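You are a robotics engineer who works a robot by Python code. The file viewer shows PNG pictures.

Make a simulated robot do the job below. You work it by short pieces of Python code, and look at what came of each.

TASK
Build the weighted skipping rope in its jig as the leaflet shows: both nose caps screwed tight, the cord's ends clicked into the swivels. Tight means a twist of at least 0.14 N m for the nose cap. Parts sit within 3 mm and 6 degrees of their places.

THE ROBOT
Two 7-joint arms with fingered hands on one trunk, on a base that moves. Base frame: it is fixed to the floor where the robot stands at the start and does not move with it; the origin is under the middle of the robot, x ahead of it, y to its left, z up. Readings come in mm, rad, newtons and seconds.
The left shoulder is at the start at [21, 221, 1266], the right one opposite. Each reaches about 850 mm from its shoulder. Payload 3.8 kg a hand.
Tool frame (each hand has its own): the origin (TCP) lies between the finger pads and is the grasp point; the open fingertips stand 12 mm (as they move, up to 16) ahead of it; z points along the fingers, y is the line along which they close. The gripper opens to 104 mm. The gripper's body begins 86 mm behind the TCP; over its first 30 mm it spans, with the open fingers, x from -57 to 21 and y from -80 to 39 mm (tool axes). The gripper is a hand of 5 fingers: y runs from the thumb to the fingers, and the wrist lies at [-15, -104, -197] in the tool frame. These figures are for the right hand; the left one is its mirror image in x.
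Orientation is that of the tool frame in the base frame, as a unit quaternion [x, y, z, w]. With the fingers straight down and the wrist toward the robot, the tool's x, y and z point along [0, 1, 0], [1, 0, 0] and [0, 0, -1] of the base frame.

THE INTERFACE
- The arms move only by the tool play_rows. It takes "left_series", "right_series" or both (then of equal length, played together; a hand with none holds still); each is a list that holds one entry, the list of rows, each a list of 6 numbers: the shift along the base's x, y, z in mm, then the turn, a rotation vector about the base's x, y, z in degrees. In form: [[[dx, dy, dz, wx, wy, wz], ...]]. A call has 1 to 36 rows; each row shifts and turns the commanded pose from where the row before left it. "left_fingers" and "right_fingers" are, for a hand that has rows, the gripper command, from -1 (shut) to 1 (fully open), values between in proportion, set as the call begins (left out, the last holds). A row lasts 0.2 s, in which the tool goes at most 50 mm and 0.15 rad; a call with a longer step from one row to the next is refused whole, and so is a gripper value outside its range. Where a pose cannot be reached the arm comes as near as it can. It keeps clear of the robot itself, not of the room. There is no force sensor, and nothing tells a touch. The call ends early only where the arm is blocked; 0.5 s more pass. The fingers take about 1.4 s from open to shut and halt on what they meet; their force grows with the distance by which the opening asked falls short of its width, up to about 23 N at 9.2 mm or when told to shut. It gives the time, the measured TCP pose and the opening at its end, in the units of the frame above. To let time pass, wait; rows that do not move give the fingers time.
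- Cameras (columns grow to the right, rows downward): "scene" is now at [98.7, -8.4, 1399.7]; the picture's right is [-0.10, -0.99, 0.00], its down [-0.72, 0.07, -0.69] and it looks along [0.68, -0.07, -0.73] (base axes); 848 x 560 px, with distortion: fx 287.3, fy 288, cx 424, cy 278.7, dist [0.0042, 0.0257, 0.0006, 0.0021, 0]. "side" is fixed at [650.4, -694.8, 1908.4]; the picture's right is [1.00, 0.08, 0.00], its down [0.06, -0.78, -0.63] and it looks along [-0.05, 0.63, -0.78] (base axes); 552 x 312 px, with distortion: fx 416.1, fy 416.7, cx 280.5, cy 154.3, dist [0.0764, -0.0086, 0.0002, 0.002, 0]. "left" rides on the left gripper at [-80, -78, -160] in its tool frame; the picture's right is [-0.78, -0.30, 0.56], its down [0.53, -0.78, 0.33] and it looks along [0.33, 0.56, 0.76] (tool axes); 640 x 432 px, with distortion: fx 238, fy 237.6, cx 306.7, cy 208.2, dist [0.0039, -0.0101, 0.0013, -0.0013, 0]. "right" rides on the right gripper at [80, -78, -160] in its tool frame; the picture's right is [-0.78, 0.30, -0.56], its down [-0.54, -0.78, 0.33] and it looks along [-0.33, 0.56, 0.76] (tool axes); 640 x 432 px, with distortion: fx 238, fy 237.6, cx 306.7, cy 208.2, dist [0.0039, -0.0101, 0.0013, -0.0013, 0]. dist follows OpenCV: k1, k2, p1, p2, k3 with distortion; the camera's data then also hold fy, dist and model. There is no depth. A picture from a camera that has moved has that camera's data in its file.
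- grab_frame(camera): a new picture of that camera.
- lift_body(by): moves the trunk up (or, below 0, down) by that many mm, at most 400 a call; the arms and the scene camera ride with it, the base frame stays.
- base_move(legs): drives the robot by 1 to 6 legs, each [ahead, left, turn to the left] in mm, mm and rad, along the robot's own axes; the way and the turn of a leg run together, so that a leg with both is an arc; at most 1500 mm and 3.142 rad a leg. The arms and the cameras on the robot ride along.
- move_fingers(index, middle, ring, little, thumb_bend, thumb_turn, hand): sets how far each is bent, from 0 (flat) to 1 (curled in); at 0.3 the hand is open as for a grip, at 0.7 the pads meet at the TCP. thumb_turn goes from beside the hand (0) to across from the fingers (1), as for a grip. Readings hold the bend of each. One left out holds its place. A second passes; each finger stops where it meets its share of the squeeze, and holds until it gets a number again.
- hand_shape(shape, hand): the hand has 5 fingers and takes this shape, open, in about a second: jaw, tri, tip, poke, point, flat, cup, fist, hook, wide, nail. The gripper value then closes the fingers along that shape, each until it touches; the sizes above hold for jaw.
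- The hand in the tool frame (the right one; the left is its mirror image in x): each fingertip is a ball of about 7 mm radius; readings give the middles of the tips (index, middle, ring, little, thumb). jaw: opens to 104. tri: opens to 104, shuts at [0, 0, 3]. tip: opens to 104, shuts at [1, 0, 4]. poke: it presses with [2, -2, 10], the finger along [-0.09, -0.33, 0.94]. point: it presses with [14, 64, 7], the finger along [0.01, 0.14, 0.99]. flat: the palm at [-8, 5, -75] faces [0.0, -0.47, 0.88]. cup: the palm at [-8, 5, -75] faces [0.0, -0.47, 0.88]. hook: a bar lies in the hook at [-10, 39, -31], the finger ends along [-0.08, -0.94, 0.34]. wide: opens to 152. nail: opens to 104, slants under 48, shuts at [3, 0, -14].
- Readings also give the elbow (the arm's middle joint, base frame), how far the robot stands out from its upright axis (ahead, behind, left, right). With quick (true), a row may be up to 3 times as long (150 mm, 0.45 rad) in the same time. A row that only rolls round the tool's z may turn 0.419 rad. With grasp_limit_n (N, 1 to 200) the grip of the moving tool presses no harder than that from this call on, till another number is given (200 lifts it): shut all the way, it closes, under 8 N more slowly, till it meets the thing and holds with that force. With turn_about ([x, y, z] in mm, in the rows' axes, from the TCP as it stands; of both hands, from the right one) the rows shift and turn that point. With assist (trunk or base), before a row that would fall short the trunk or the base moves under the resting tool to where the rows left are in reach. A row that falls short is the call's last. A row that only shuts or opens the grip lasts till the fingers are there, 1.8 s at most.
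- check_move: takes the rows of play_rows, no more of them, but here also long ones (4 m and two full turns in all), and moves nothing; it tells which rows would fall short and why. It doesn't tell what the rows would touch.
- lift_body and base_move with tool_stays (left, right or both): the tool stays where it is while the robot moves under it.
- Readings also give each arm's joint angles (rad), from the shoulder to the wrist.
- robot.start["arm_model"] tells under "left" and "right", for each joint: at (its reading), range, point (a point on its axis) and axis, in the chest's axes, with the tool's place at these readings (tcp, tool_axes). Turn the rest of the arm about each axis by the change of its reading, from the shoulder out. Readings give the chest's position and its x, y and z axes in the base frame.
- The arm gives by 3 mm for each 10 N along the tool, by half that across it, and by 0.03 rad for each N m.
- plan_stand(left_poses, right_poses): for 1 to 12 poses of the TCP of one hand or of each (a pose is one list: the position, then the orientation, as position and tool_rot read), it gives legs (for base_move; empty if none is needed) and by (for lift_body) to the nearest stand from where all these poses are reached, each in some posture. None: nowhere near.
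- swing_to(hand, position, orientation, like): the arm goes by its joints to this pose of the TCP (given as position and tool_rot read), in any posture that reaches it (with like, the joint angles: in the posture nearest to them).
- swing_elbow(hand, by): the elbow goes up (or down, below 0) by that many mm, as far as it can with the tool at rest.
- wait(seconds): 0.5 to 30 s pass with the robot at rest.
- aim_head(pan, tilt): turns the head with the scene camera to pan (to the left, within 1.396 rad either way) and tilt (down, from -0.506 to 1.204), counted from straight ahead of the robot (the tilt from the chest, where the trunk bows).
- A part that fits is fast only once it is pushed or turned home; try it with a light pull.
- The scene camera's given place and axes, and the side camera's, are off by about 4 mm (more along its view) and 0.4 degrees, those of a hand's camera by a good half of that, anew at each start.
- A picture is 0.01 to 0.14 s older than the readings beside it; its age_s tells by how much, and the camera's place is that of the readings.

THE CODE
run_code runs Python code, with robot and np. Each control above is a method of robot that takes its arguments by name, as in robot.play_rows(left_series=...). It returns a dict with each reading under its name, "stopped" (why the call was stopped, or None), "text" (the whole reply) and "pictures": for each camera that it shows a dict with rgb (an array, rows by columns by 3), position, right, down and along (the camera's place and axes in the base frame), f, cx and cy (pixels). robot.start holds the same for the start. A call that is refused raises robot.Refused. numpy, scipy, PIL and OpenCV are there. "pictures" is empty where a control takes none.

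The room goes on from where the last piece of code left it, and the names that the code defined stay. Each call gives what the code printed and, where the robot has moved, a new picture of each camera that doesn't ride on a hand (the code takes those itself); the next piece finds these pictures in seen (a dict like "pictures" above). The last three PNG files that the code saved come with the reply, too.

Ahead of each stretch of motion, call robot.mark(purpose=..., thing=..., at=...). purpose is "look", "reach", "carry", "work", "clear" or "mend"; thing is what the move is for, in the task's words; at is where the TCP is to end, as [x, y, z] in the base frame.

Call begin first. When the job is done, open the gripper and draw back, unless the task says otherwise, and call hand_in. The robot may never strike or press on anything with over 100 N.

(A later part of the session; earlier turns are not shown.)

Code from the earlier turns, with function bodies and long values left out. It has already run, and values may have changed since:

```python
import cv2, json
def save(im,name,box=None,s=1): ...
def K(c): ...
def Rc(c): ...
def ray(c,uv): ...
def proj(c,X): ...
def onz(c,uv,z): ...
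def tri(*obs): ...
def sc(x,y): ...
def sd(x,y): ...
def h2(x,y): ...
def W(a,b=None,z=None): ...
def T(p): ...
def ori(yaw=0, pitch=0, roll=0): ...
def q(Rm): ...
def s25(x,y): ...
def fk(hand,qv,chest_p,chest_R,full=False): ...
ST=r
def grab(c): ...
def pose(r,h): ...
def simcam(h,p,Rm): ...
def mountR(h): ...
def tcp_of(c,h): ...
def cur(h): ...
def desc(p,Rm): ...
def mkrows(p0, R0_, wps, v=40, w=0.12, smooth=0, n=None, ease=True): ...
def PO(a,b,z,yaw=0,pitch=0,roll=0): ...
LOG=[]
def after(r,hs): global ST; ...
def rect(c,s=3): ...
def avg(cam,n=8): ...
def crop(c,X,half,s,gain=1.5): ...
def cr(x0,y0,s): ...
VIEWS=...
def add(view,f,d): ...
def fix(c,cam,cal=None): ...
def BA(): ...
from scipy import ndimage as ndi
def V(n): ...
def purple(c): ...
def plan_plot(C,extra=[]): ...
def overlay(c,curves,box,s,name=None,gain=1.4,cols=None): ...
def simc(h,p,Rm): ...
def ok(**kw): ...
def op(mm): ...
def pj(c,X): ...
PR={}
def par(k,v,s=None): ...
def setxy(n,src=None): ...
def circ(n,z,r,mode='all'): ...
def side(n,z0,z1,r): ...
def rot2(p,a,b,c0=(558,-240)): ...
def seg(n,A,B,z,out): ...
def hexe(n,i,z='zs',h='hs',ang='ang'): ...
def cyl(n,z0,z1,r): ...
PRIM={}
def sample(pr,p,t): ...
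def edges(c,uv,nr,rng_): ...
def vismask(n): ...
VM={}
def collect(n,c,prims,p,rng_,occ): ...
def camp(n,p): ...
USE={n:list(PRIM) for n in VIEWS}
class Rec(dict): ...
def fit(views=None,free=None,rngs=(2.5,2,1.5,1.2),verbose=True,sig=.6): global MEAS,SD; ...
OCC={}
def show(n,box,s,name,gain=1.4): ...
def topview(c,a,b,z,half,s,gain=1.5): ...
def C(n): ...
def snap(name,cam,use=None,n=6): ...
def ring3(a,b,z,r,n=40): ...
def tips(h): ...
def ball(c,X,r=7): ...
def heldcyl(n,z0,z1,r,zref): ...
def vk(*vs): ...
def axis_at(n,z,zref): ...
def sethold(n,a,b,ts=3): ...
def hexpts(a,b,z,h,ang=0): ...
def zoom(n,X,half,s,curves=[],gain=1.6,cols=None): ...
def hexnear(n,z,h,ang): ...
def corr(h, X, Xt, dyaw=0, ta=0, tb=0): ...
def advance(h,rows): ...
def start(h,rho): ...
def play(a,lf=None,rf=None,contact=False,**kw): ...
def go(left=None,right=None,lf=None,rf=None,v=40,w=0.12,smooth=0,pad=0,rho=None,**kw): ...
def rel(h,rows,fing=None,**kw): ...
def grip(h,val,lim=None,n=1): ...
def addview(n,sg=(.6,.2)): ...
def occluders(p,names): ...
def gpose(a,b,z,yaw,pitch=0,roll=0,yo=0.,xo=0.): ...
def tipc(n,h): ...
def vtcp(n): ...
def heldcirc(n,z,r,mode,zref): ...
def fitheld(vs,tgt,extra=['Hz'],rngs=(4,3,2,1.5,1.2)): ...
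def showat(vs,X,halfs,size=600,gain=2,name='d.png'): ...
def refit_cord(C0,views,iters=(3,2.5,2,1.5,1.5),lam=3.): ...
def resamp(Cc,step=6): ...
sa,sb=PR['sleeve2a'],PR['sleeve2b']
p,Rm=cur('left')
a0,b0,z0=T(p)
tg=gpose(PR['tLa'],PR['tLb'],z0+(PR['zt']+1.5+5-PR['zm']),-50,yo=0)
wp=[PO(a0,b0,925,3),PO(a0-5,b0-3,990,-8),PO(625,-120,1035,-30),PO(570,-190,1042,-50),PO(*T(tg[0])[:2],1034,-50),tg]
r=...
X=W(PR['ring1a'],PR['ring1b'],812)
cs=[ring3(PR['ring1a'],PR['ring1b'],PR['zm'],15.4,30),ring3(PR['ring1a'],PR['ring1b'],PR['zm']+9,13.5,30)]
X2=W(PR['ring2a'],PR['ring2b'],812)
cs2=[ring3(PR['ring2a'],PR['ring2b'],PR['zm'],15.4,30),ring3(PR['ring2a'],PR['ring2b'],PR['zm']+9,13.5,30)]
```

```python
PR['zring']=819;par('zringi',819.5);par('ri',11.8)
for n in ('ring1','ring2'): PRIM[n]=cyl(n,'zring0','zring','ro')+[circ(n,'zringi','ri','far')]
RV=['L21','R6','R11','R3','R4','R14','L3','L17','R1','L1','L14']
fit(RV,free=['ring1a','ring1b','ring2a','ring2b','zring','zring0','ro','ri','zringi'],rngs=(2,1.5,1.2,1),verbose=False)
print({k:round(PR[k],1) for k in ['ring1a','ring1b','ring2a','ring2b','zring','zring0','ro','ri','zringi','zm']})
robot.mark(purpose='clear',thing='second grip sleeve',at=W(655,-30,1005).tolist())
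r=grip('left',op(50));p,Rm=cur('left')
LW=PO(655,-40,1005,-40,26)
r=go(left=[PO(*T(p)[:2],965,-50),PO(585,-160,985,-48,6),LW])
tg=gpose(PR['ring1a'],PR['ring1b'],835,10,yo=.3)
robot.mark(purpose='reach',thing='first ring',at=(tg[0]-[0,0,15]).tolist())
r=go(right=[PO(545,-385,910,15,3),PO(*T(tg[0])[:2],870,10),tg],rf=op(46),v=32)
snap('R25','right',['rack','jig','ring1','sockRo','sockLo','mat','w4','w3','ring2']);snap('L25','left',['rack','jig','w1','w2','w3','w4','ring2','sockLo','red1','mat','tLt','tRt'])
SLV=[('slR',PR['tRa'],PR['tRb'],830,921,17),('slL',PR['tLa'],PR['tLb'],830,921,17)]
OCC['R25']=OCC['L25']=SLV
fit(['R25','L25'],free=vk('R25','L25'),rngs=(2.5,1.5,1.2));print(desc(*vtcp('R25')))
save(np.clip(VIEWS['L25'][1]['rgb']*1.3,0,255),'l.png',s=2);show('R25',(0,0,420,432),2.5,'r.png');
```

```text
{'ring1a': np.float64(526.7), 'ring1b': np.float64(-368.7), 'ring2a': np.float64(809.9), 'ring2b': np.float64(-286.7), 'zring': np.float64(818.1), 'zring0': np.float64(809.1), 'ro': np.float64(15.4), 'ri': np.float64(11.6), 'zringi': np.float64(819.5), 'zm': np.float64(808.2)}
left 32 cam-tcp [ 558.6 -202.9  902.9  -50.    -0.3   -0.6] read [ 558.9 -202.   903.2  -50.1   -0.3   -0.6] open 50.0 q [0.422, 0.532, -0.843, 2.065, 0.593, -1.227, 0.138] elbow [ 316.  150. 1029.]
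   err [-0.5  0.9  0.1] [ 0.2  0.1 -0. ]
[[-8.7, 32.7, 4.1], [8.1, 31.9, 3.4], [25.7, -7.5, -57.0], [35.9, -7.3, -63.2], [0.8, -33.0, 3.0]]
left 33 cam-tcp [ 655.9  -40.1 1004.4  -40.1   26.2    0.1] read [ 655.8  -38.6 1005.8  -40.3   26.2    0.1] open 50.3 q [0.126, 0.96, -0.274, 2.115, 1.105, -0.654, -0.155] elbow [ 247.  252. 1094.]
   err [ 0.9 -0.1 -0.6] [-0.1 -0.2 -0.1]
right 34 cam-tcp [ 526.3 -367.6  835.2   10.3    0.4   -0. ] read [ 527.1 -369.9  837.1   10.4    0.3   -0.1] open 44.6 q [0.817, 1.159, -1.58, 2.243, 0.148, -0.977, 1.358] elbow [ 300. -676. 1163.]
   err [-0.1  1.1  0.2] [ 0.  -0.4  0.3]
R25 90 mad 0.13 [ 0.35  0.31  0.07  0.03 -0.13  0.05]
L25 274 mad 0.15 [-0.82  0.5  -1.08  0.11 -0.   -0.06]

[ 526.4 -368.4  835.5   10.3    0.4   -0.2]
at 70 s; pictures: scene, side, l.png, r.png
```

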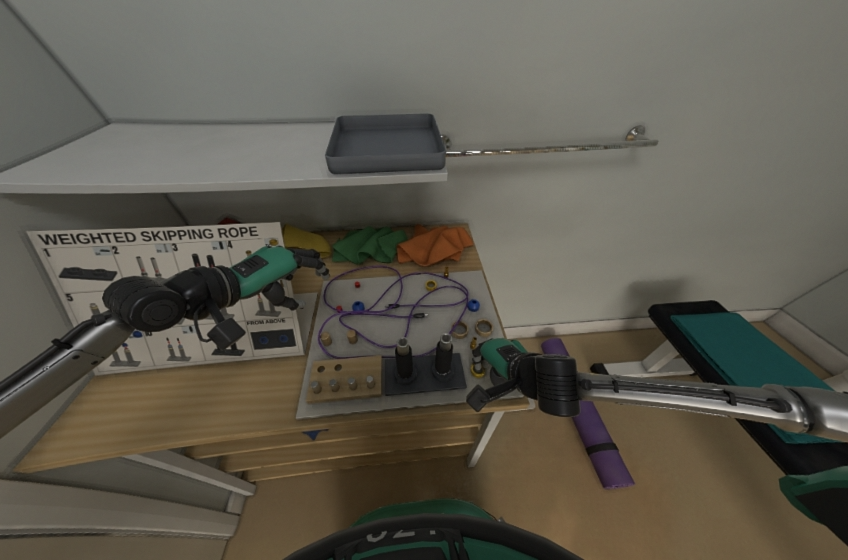

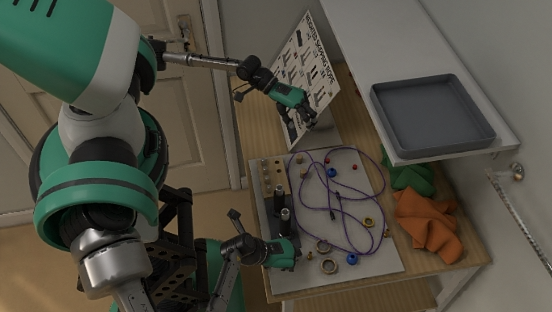

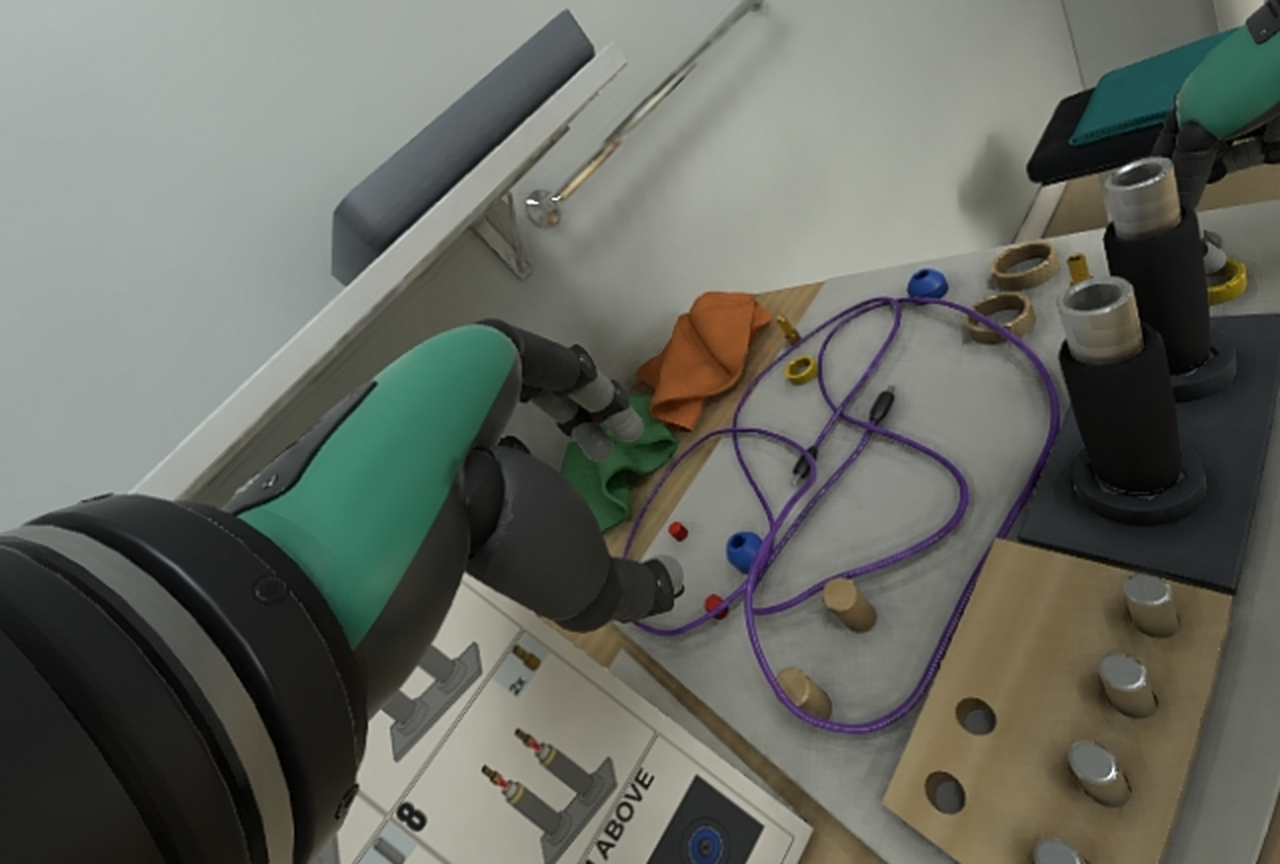

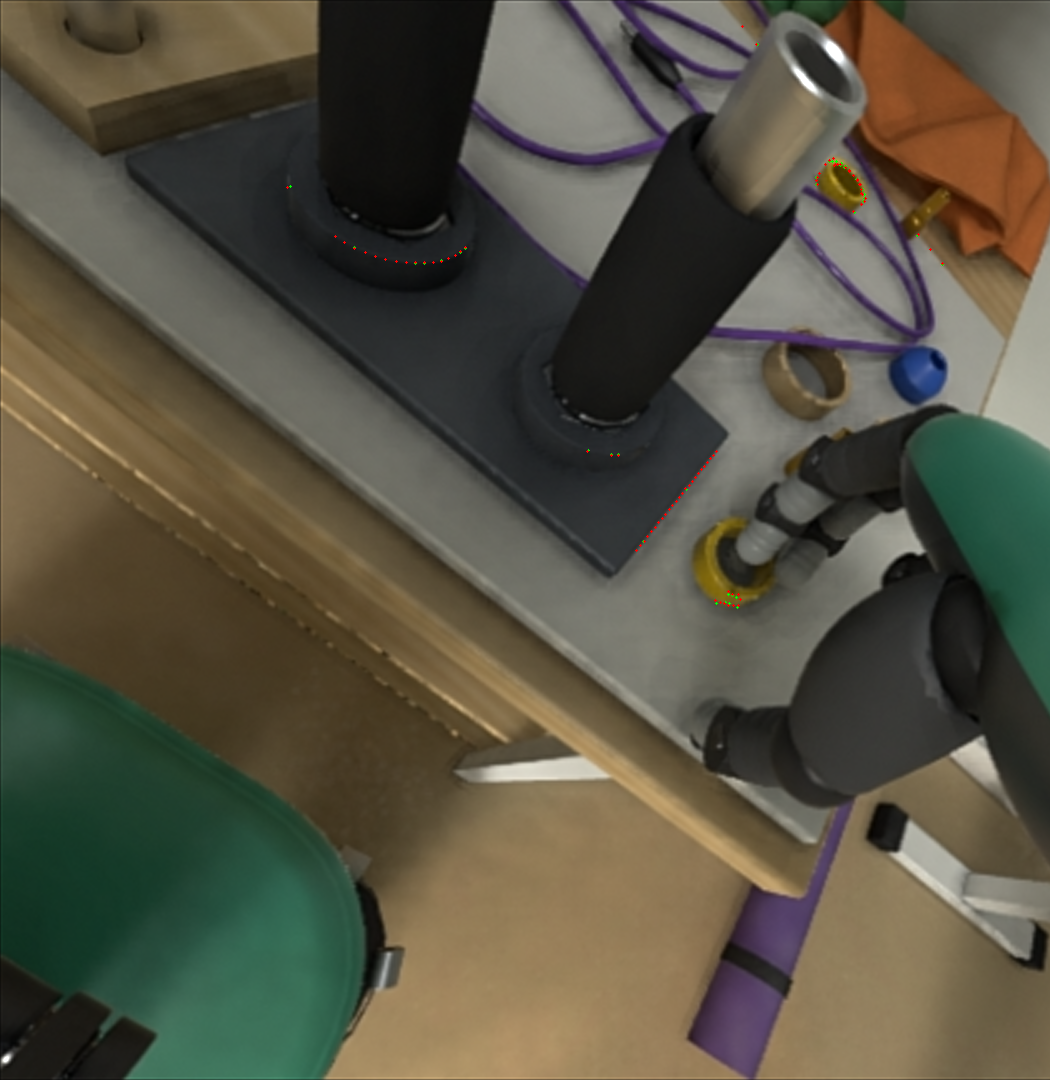

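```python
r=go(right=[gpose(PR['ring1a'],PR['ring1b']+.3,820.3,10,yo=.3)],v=8,contact=True,rho=0)
r=grip('right',-1,10,6)
snap('R26','right',['rack','jig','sockRo','sockLo','mat','ring2']);OCC['R26']=SLV
X=W(PR['ring1a'],PR['ring1b'],814);cs=[ring3(PR['ring1a'],PR['ring1b'],PR['zm'],15.4,30),ring3(PR['ring1a'],PR['ring1b'],PR['zringi'],11.6,30)]
a=zoom('R26',X,45,7,cs)
p,Rm=cur('right');a0,b0,z0=T(p)
if r['right_opening']>15:
    tg=gpose(PR['tLa'],PR['tLb'],z0+(PR['zt']+1.5+4-PR['zm']),40,yo=0)
    robot.mark(purpose='carry',thing='first ring onto the left core',at=(tg[0]-[0,0,27]).tolist())
    r=go(right=[PO(a0,b0,835,10),PO(a0,b0,930,15),PO(530,-345,985,25),PO(555,-225,985,40),PO(*T(tg[0])[:2],974,40),tg],v=25);print(r['right_fingertips'])
    snap('R27','right',['rack','jig','sockRo','sockLo','mat','w1','w2','w3','w4','red1']);snap('L27','left',['rack','jig','w1','w2','w3','w4','ring2','sockLo','red1','mat']);OCC['R27']=OCC['L27']=SLV
    X=W(PR['tLa'],PR['tLb'],952)
    save(np.hstack([a,zoom('R27',X,45,7),zoom('L27',X,45,7)]),'c.png')
else: save(a,'c.png')
```

```text
right 35 cam-tcp [ 528.  -367.4  827.2   10.4    1.7   -0.2] read [ 529.1 -368.2  828.9   10.6    1.6   -0.2] open 45.1 q [0.794, 1.143, -1.58, 2.215, 0.099, -0.962, 1.379] elbow [ 301. -675. 1157.]
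   err [1.7 1.  6.9] [ 0.1 -1.7  0.4]
right 36 cam-tcp [ 529.  -366.2  826.1   10.5    1.1    0. ] read [ 528.8 -368.4  828.6   10.5    1.    -0.2] open 9.8 q [0.796, 1.141, -1.58, 2.211, 0.112, -0.958, 1.374] elbow [ 301. -675. 1157.]
   err [2.6 2.2 5.8] [ 0.2 -1.   0.5]
[[9.2, 7.9, 3.4], [-9.1, 16.6, -0.1], [-25.2, -6.3, -61.6], [-35.6, -7.2, -67.7], [0.1, 0.5, 0.8]]
at 75 s; pictures: scene, side, c.png
```

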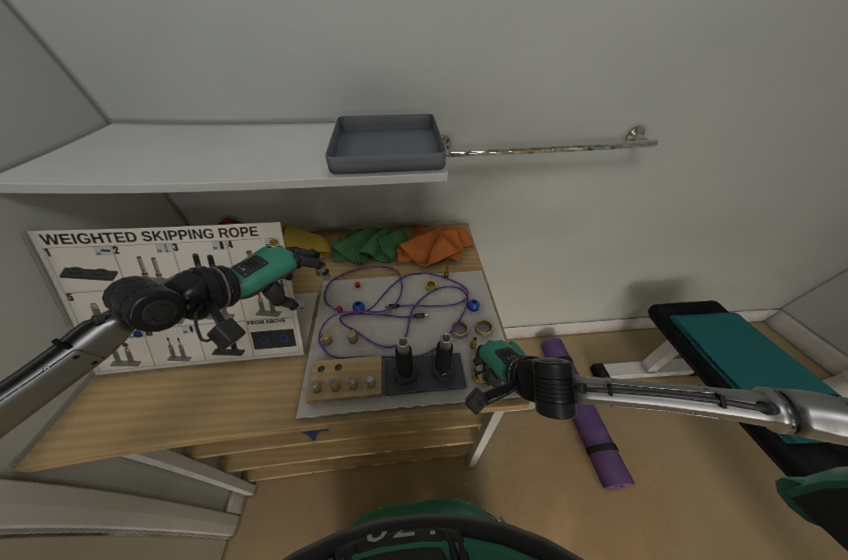

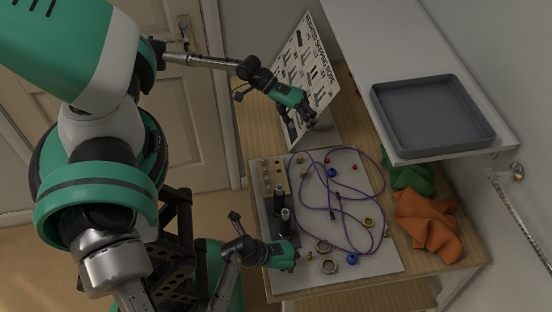

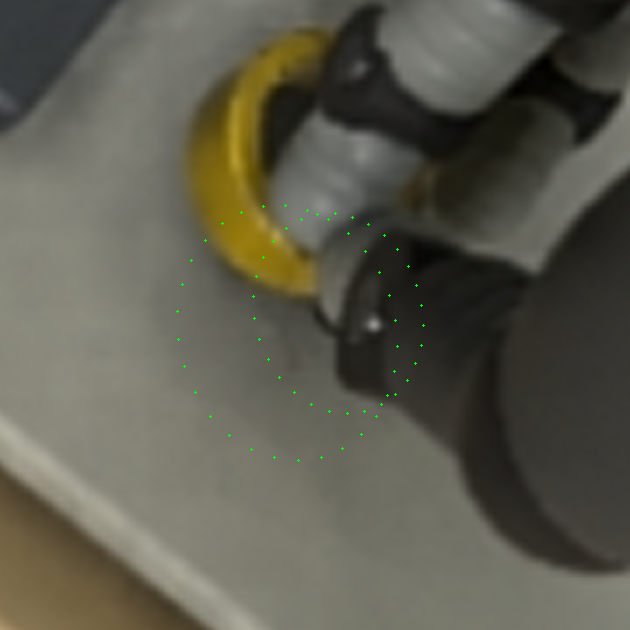

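```python
print(desc(*vtcp('R25')),ST['right_fingertips'])
ims=[zoom(v,X,45,4.5,cs) for v in ('R23','R25','R26')]
c35=LOG[35][1];VIEWS['R25b']=('right',c35)
ims2=[zoom('R25b',X,45,4.5,cs),zoom('L25',X,45,4.5,cs)]
snap('D26','side');ims2.append(zoom('D26',X,20,4.5*45/20,cs))
save(np.vstack([np.hstack(ims),np.hstack(ims2)]),'c.png')
```

```text
[ 526.4 -368.5  835.5   10.3    0.4   -0.2] [[9.2, 7.9, 3.4], [-9.1, 16.6, -0.1], [-25.2, -6.3, -61.6], [-35.6, -7.2, -67.7], [0.1, 0.5, 0.8]]
at 75 s; pictures: c.png
```

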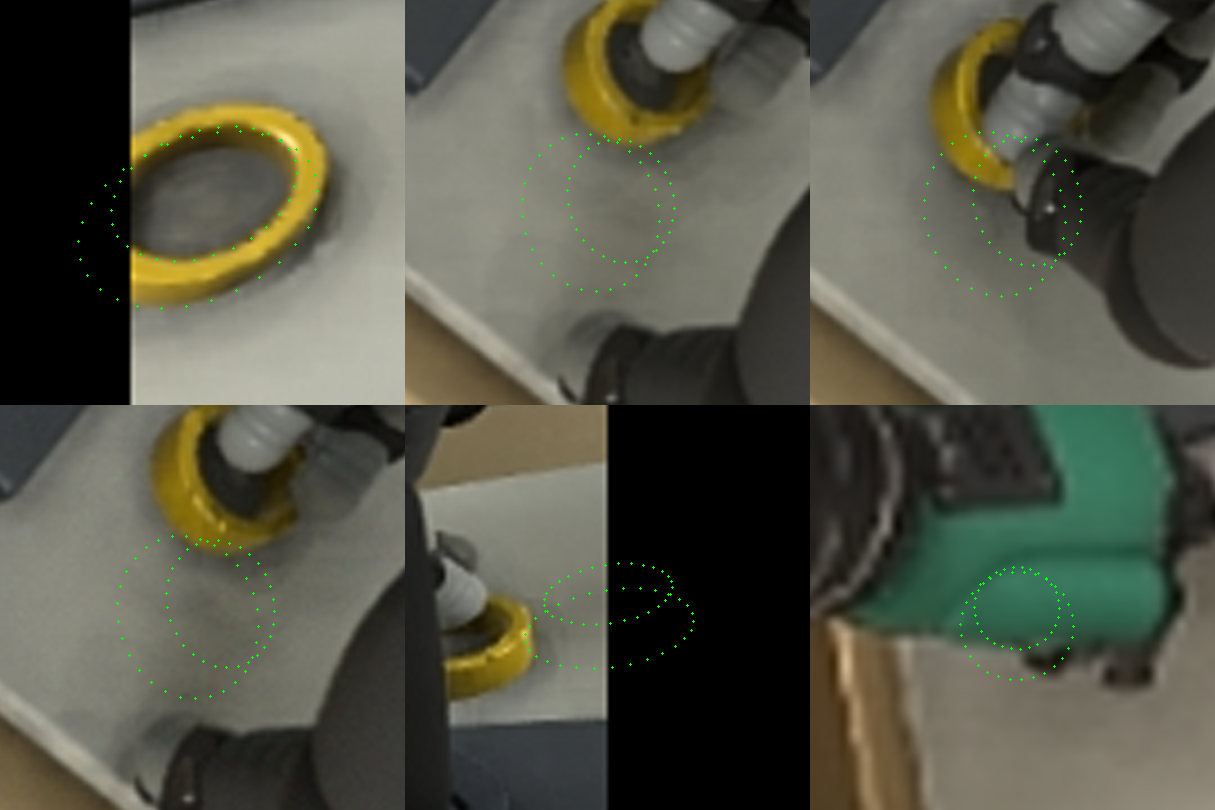

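```python
robot.mark(purpose='mend',thing='first ring, which has shifted',at=W(545,-366,845).tolist())
r=rel('right',[[0,0,8],[0,0,8],[0,0,8]],contact=True)
snap('R26b','right');a=zoom('R26b',X,55,5,cs)
print(r['right_fingertips'])
save(a,'c.png')
```

```text
right 37 cam-tcp [ 527.2 -368.4  843.6   10.3    0.6   -0.1] read [ 526.7 -369.   846.3   10.4    0.6   -0. ] open 1.7 q [0.819, 1.173, -1.562, 2.264, 0.171, -0.988, 1.34] elbow [ 300. -680. 1168.]
   err [ 0.8 -0.  -0.7] [ 0.  -0.6  0.3]
[[8.1, 5.5, 3.8], [-8.2, 17.5, 3.9], [-25.4, -6.6, -55.4], [-35.8, -9.3, -63.0], [-0.3, -4.0, 3.3]]
at 76 s; pictures: scene, side, c.png
```

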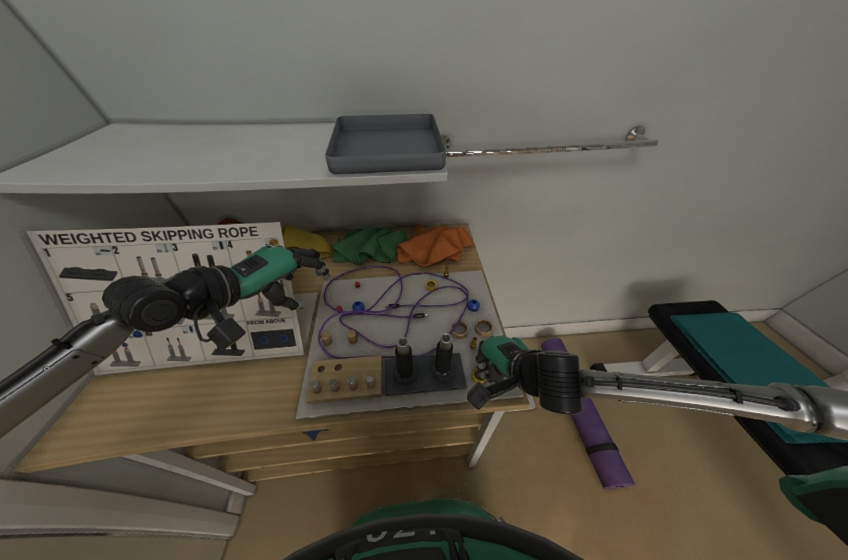

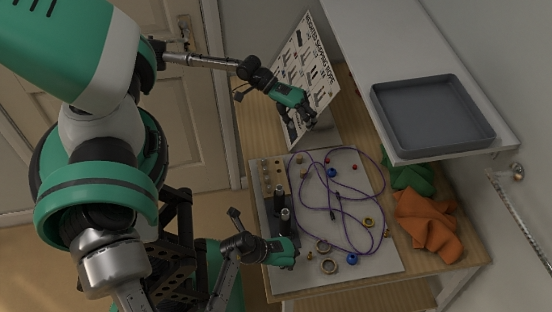

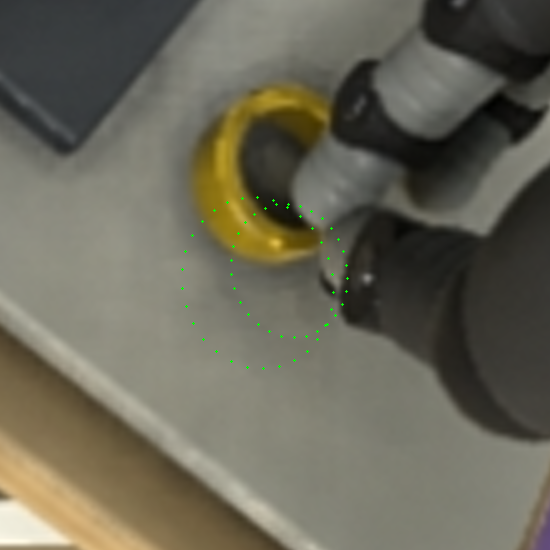

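```python
def colmask(c,kind):
    a=c['rgb'].astype(float);R_,G_,B_=a[...,0],a[...,1],a[...,2];s=R_+G_+B_+15
    if kind=='yellow': return ((G_-B_)/s>.2)&(R_>G_)&(R_<1.5*G_)
    if kind=='red': return (R_-np.maximum(G_,B_))/s>.3
    if kind=='blue': return (B_-np.maximum(R_*1.3,G_))/s>.14
def coarse(n,views,kind,r_,h_,rad=45,ri=0):
    t=np.linspace(0,2*np.pi,16,endpoint=False)
    body=np.concatenate([np.c_[rr*np.cos(t),rr*np.sin(t),np.full(16,PR['zm']+h_*u)] for rr,u in ((r_*.85,.1),(r_*.85,.5),(max(r_*.6,ri+1.5),.9))])
    best=(-1,);ms={v:ndi.gaussian_filter(colmask(VIEWS[v][1],kind).astype(float),.8) for v in views};cs_={v:C(v) for v in views}
    g=np.arange(-rad,rad+.1,1.5);A,B=np.meshgrid(g,g);cen=np.c_[A.ravel()+PR[n+'a'],B.ravel()+PR[n+'b'],0*A.ravel()]
    Xs=W((cen[:,None]+body[None]).reshape(-1,3));sc_=0
    for v in views: sc_=sc_+ndi.map_coordinates(ms[v],pj(cs_[v],Xs)[:,::-1].T,order=1).reshape(len(cen),-1).mean(1)
    i=np.argmax(sc_-2e-4*np.hypot(A,B).ravel());print(n,'coarse',cen[i,:2].round(1),'moved',np.hypot(A,B).ravel()[i].round(1),'score',(sc_[i]/len(views)).round(2));return cen[i,:2]
def handmask(n,h):
    c=camp(n,{**PR,**{k:0 for k in vk(n)}});p,Rm=tcp_of(VIEWS[n][1],h);hm=np.zeros((432,640),np.uint8);sx=1 if h=='right' else -1
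    tp=np.array(ST[h+'_fingertips'])
    def cap(pts,rs):
        for i in range(len(pts)-1):
            for u in np.linspace(0,1,8):
                X=np.array(pts[i])*(1-u)+np.array(pts[i+1])*u;X=Rm@X+p;uv=pj(c,X[None])[0];rr=(rs[i]*(1-u)+rs[i+1]*u)*238/((X-c['position'])@c['along'])
                cv2.circle(hm,(int(uv[0]),int(uv[1])),int(rr+1.5),1,-1)
    for i,x in ((0,9*sx),(1,-10*sx)):
        if tp[i][2]>-25: cap([tp[i],tp[i]+[0,13,-7],(tp[i]+[0,20,-20])*.6+.4*np.array([x,52,-30]),(x,38,-70)],[7.5,9,10,11])
    cap([tp[4],tp[4]+[0,-7,-14],(0,-42+tp[4][1]*.4,-40),(0,-45,-75)],[7.5,9,13,18])
    if h=='left': cv2.fillPoly(hm,[(np.array([(0,500),(130,490),(230,510),(380,375),(480,318),(520,345),(520,450),(480,580),(380,720),(370,864),(0,864)])/2).astype(np.int32)],1)
    else: cv2.fillPoly(hm,[(np.array([(1280,520),(1040,530),(880,385),(760,320),(720,350),(720,460),(780,595),(910,864),(1280,864)])/2).astype(np.int32)],1)
    return hm>0
_snap=snap
def snap(name,cam,use=None,n=5,occ=None):
    c=_snap(name,cam,use,n);OCC[name]=list(occ if occ is not None else SLV)
    if cam in('left','right'): VM[name]=handmask(name,cam)|ndi.binary_dilation(ndi.gaussian_filter(purple(c),.6)>.06,iterations=2)
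    return c
def locate(n,views,kind,r_,h_,ri=0,rad=45):
    for v in views:
        if n in USE[v]: USE[v].remove(n)
    vs=[v for v in views if USE[v]]
    if vs: fit(vs,free=vk(*vs),rngs=(2.5,1.5,1.2),verbose=False)
    old=PR[n+'a'],PR[n+'b'];PR[n+'a'],PR[n+'b']=coarse(n,views,kind,r_,h_,rad,ri)
    for v in views: USE[v].append(n)
    fit(views,free=[n+'a',n+'b'],rngs=(3,2,1.5,1.2),verbose=False)
    print(n,'at %.1f %.1f (sd %.1f %.1f), was %.1f %.1f'%(PR[n+'a'],PR[n+'b'],SD.get(n+'a',9),SD.get(n+'b',9),*old))
snap('R28','right',['rack','jig','sockRo','sockLo','mat','ring2']);snap('L28','left',['rack','jig','w1','w2','w3','w4','ring2','sockLo','red1','mat','tLt','tRt'])
locate('ring1',['R28','L28'],'yellow',15.4,11.5,11.6);print(desc(*vtcp('R28')))
showat(['R28','L28'],[PR['ring1a'],PR['ring1b'],815],[45,45],gain=1.5)
im=VIEWS['R28'][1]['rgb'].copy();im[VM['R28']]=im[VM['R28']]*.6+[80,0,0];save(np.clip(im,0,255),'r.png',(200,120,450,360),4)
```

```text
ring1 coarse [ 541.7 -359.7] moved 17.5 score 0.76
ring1 at 542.4 -359.1 (sd 0.2 0.2), was 526.7 -368.7
[ 527.  -368.4  843.6   10.4    0.5   -0.1]
at 76 s; pictures: d.png, r.png
```

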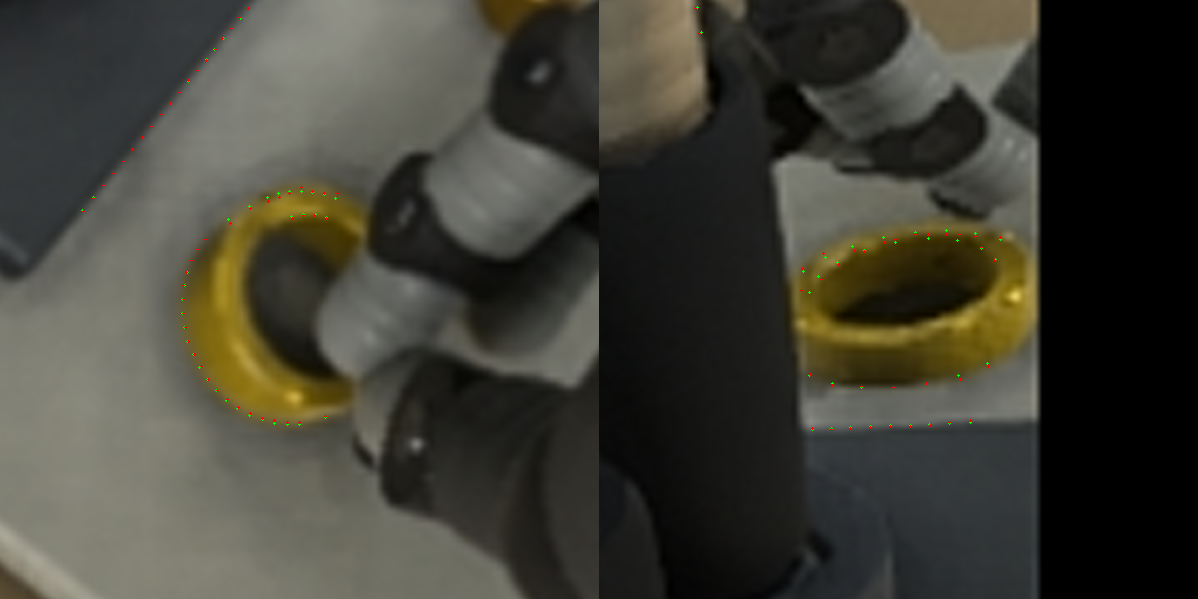

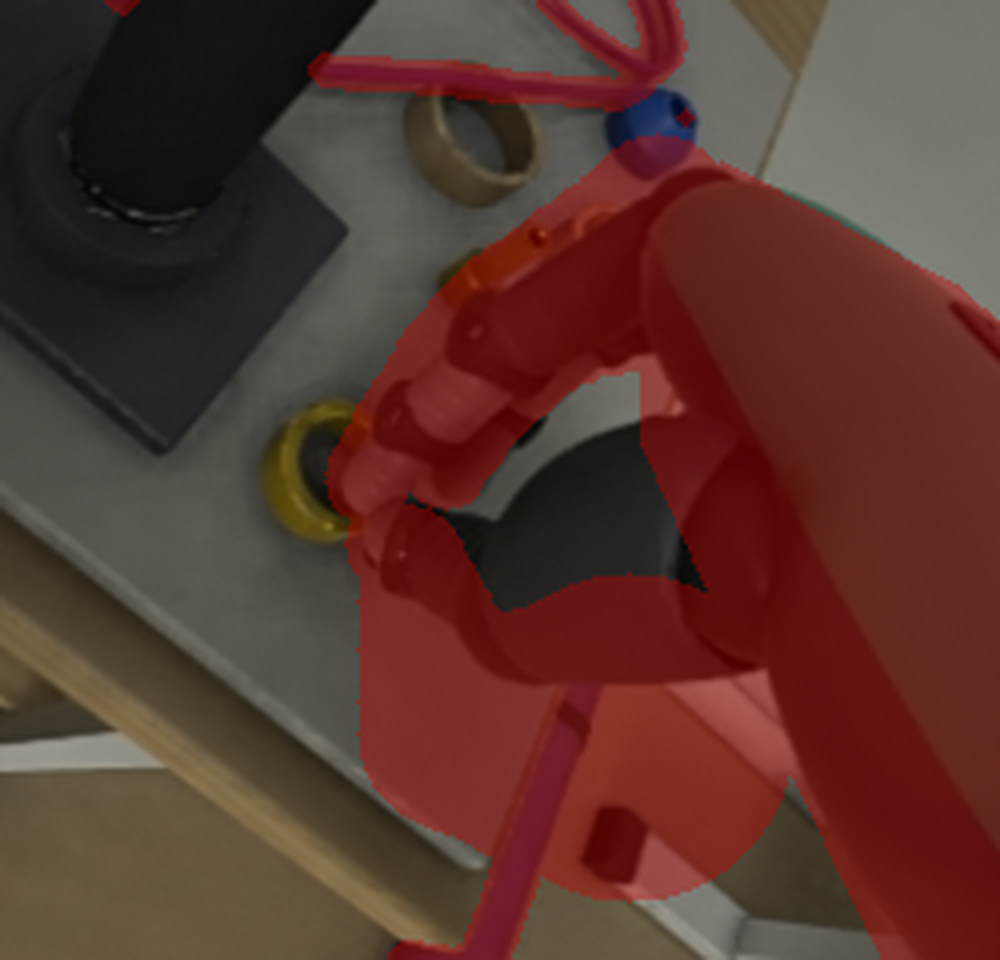

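```python
def handmask(n,h):
    c=camp(n,{**PR,**{k:0 for k in vk(n)}});p,Rm=tcp_of(VIEWS[n][1],h);hm=np.zeros((432,640),np.uint8);sx=1 if h=='right' else -1
    tp=np.array(ST[h+'_fingertips'])
    def cap(pts,rs):
        for i in range(len(pts)-1):
            for u in np.linspace(0,1,8):
                X=np.array(pts[i])*(1-u)+np.array(pts[i+1])*u;X=Rm@X+p;uv=pj(c,X[None])[0];rr=(rs[i]*(1-u)+rs[i+1]*u)*238/((X-c['position'])@c['along'])
                cv2.circle(hm,(int(uv[0]),int(uv[1])),int(rr+1.5),1,-1)
    for i,x in ((0,9*sx),(1,-10*sx)):
        if tp[i][2]>-25: cap([tp[i],tp[i]+[0,13,-7],(tp[i]+[0,20,-20])*.6+.4*np.array([x,48,-30]),(x,34,-70)],[7.5,9,10,11])
    cap([tp[4],tp[4]+[0,-3,-14],tp[4]*[1,.9,1]+[0,-6,-40]],[7.5,9,10])
    cv2.circle(hm,(352 if h=='right' else 270,int(258+.7*(-tp[4][1]-4))),37,1,-1)
    if h=='left': cv2.fillPoly(hm,[(np.array([(0,500),(130,490),(230,510),(380,375),(480,318),(520,345),(520,450),(480,580),(380,720),(370,864),(0,864)])/2).astype(np.int32)],1)
    else: cv2.fillPoly(hm,[(np.array([(1280,520),(1040,530),(880,385),(760,320),(720,350),(720,460),(780,595),(910,864),(1280,864)])/2).astype(np.int32)],1)
    return hm>0
robot.mark(purpose='mend',thing='first ring, gripped anew',at=W(542,-359,820).tolist())
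r=go(right=[gpose(PR['ring1a'],PR['ring1b'],840,14,yo=.3),gpose(PR['ring1a'],PR['ring1b'],835,14,yo=.3)],rf=op(43),v=7,pad=1,rho=0)
snap('R29','right',['rack','jig','sockRo','sockLo','mat','ring2'])
old=np.array([PR['ring1a'],PR['ring1b']]);locate('ring1',['R29'],'yellow',15.4,11.5,11.6);print(desc(*vtcp('R29')),r['right_fingertips'])
showat(['R29'],[PR['ring1a'],PR['ring1b'],815],[55],gain=1.5)
if np.linalg.norm(old-[PR['ring1a'],PR['ring1b']])<3:
    r=go(right=[gpose(PR['ring1a'],PR['ring1b'],820.3,14,yo=.3)],v=8,contact=True,rho=0)
    r=grip('right',-1,10,6)
    snap('R30','right',['rack','jig','sockRo','sockLo','mat','ring2'])
    X=W(PR['ring1a'],PR['ring1b'],814);cs=[ring3(PR['ring1a'],PR['ring1b'],PR['zm'],15.4,30),ring3(PR['ring1a'],PR['ring1b'],PR['zringi'],11.6,30)]
    save(zoom('R30',X,45,7,cs),'c.png')
```

```text
right 38 cam-tcp [ 543.1 -357.9  834.9   14.2    0.4   -0.2] read [ 544.6 -360.1  836.8   14.2    0.4   -0.2] open 40.4 q [0.84, 1.121, -1.56, 2.189, 0.216, -0.929, 1.26] elbow [ 308. -670. 1160.]
   err [ 1.   1.3 -0.1] [-0.1 -0.4  0.2]
ring1 coarse [ 542.4 -359.1] moved 0.0 score 0.96
ring1 at 541.9 -359.0 (sd 0.2 0.2), was 542.4 -359.1
[ 543.1 -358.9  835.3   14.1    0.4   -0.3] [[9.0, 28.3, 3.5], [-9.6, 29.1, 3.8], [-25.2, -6.4, -55.0], [-36.1, -9.6, -61.9], [-0.1, -29.0, 2.7]]
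right 39 cam-tcp [ 540.  -358.1  819.2   14.2    0.3   -0.1] read [ 541.3 -359.1  821.2   14.1    0.4   -0.2] open 40.4 q [0.81, 1.101, -1.566, 2.152, 0.175, -0.909, 1.281] elbow [ 309. -668. 1156.]
   err [-1.6  1.  -1.1] [-0.  -0.3  0.2]
right 40 cam-tcp [ 540.5 -358.2  819.3   14.2    0.3   -0.1] read [ 541.7 -359.2  821.4   14.2    0.5   -0.1] open 24.3 q [0.81, 1.101, -1.566, 2.152, 0.175, -0.909, 1.279] elbow [ 309. -668. 1156.]
   err [-1.2  0.9 -1. ] [-0.  -0.4  0.2]
[[9.4, 19.9, 3.0], [-8.8, 20.7, 3.9], [-24.9, -6.2, -64.5], [-37.5, -5.4, -70.5], [0.0, -19.8, 3.5]]
at 80 s; pictures: scene, side, d.png, c.png
```

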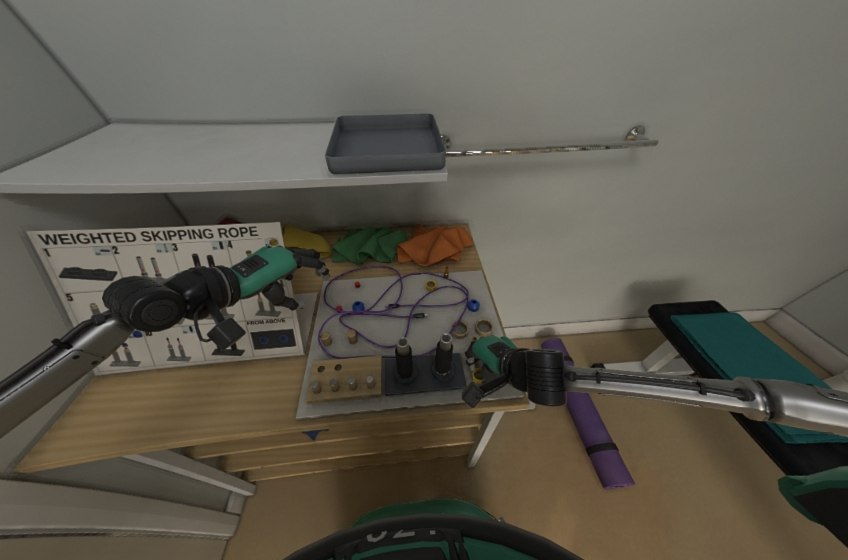

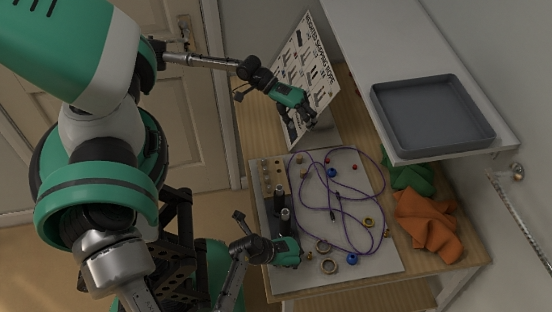

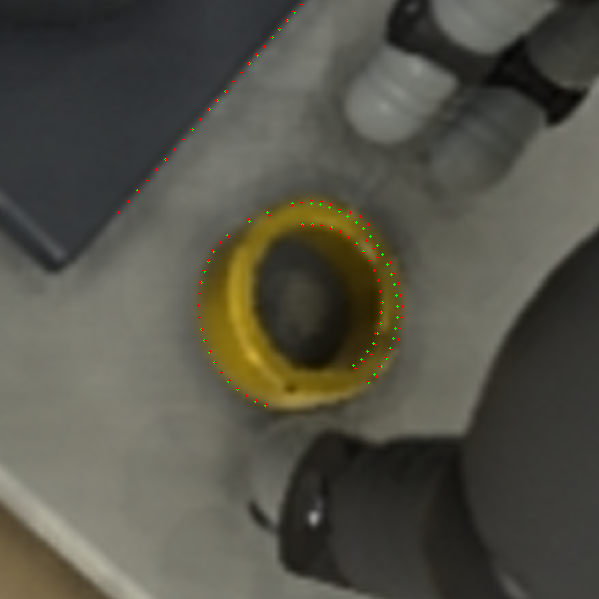

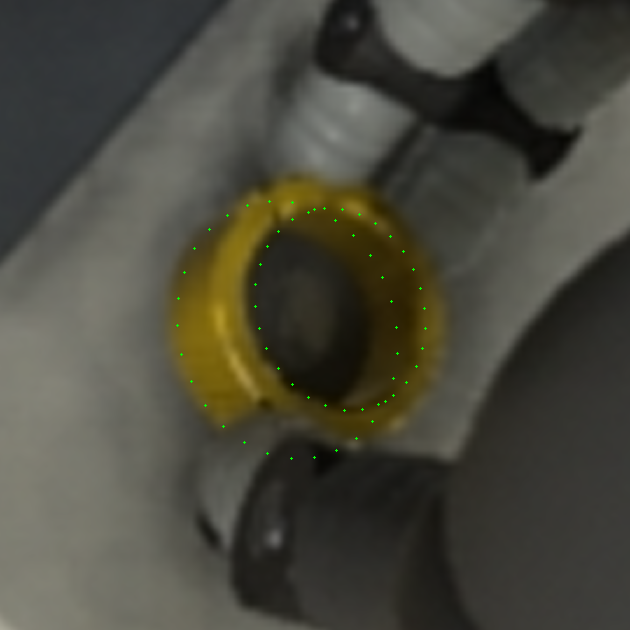

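```python
_sample=sample
def sample(pr,p,t):
    if pr[0]=='circ':
        g=pr[2](p)
        if len(g)>4: return np.c_[g[0]+g[3]*np.cos(t),g[1]+g[3]*np.sin(t),g[2]-g[3]*(g[4]*np.cos(t)+g[5]*np.sin(t))/57.3]
    return _sample(pr,p,t)
def hc(dz,r,mode,n='H'):
    return ('circ',n,lambda p:(p[n+'a']+dz*p[n+'ta']/57.3,p[n+'b']+dz*p[n+'tb']/57.3,p[n+'z']+dz,r,p[n+'ta'],p[n+'tb']),mode)
def hs_(d0,d1,r,n='H'):
    tl=lambda p,z:np.c_[(z-p[n+'z'])*p[n+'ta']/57.3,(z-p[n+'z'])*p[n+'tb']/57.3]
    return ('side',n,lambda p:(p[n+'a'],p[n+'b'],p[n+'z']+d0,p[n+'z']+d1,r),tl)
ZT=PR['zt']+1.2
RINGH=[hc(.9,15.4,'near'),hc(9.9,15.4,'far'),hs_(1,10,15.4),hc(11.3,11.6,'far')]
p,Rm=cur('right');a0,b0,z0=T(p);dzr=z0-PR['zm']
tg=gpose(PR['tLa'],PR['tLb'],ZT+4+dzr,40,yo=.8)
robot.mark(purpose='carry',thing='first ring onto the left core',at=(tg[0]-[0,0,27]).tolist())
r=go(right=[PO(a0,b0,835,14),PO(a0-3,b0-3,930,15),PO(535,-345,985,25),PO(555,-225,985,40),PO(*T(tg[0])[:2],974,40),tg],v=27);print(r['right_fingertips'])
RB=['rack','jig','sockRo','sockLo','mat','w1','w2','w3','w4','red1'];LB=['rack','jig','w1','w2','w3','w4','ring2','sockLo','red1','mat']
PRIM['tLu']=[('side','tL',lambda p:(p['tLa'],p['tLb'],921,936,p['rc']),None)];PRIM['tRu']=[('side','tR',lambda p:(p['tRa'],p['tRb'],921,936,p['rc']),None)]
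snap('R31','right',RB+['tLu']);snap('L31','left',LB+['tLu'])
sethold('H',PR['tLa'],PR['tLb'],5);par('Hz',ZT+4);PRIM['H']=RINGH
fitheld(['R31','L31'],'tL');print('above',PR['Hz']-ZT);showat(['R31','L31'],[PR['Ha'],PR['Hb'],950],[45,45],gain=1.5)
```

```text
right 41 cam-tcp [ 558.4 -204.8  958.    40.1    0.1    0. ] read [ 560.4 -204.   960.2   40.1    0.2    0.2] open 24.3 q [1.145, 0.763, -1.471, 2.187, 0.716, -1.098, 0.813] elbow [ 406. -602. 1166.]
   err [-0.6 -1.2 -0.6] [ 0.1 -0.   0.1]
[[9.4, 19.9, 3.0], [-9.7, 19.0, 3.1], [-24.6, -5.0, -64.4], [-37.0, -5.2, -70.5], [0.0, -19.8, 3.5]]
R31 238 mad 0.15 [ 0.18 -0.33 -0.44 -0.09  0.03 -0.09]
L31 297 mad 0.16 [-0.74  0.68 -1.17  0.09  0.02 -0.06]
Ha 559.5(0.2), Hb -204.2(0.4), Hta -3.9(1.3), Htb 5.3(1.1), Hz 947.1(0.4)
OFF -0.09 -1.19 tilt -3.9 5.3
above 3.621383388720915
at 84 s; pictures: scene, side, d.png
```

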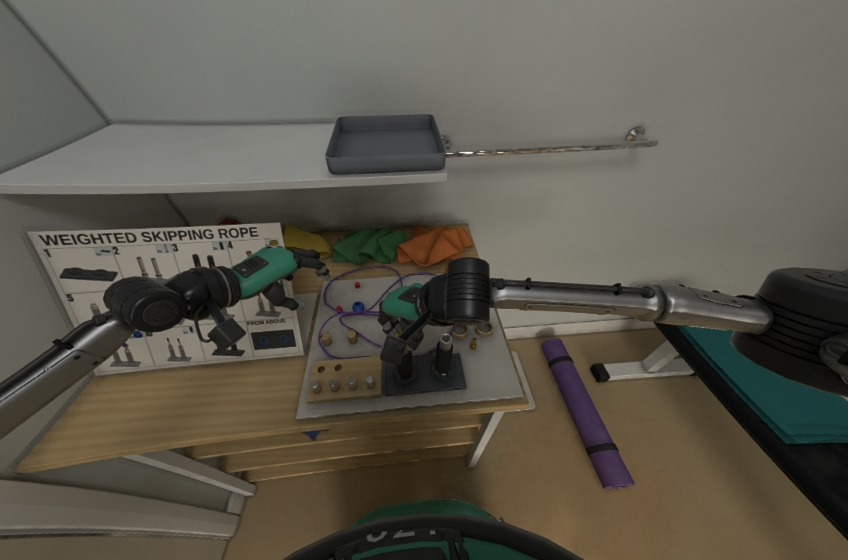

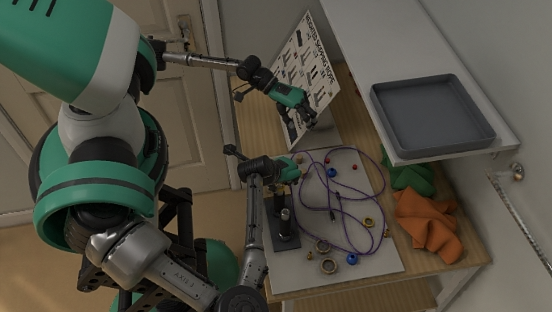

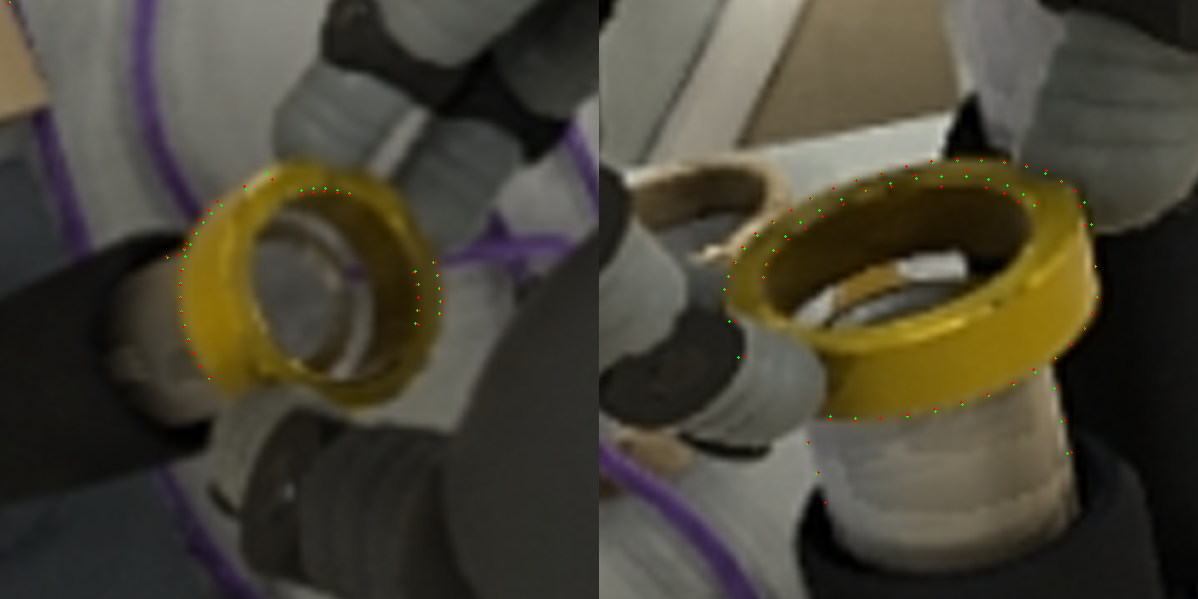

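```python
tg=corr('right',[PR['Ha'],PR['Hb'],PR['Hz']],[PR['tLa'],PR['tLb'],ZT+2],0,PR['Hta']*.75,PR['Htb']*.75);print(desc(*tg))
r=go(right=[tg,(tg[0]-[0,0,9],tg[1])],v=3,w=.05,contact=True,rho=.5)
snap('R32','right',RB+['tLu']);snap('L32','left',LB+['tLu'])
sethold('H',PR['tLa'],PR['tLb'],5);par('Hz',ZT-7)
fitheld(['R32','L32'],'tL');print('above',PR['Hz']-ZT);showat(['R32','L32'],[PR['Ha'],PR['Hb'],945],[45,45],gain=1.5)
```

```text
[ 559.  -204.4  956.3   40.1    0.4    5. ]
right 42 cam-tcp [ 559.7 -203.9  949.3   40.1    0.9    4.8] read [ 561.1 -204.7  950.8   40.     0.9    4.8] open 24.3 q [1.105, 0.798, -1.459, 2.159, 0.754, -0.995, 0.791] elbow [ 396. -609. 1158.]
   err [ 0.4 -0.1  1.7] [ 0.1 -0.5  0. ]
R32 232 mad 0.17 [-0.4   0.03  0.22  0.08  0.02 -0.07]
L32 287 mad 0.15 [-0.71  0.57 -1.13  0.09  0.02 -0.07]
Ha 559.7(0.2), Hb -202.5(0.4), Hta 1.3(1.5), Htb -2.1(1.2), Hz 936.9(0.4)
OFF 0.16 0.57 tilt 1.3 -2.1
above -6.565225348666559
at 85 s; pictures: scene, side, d.png
```

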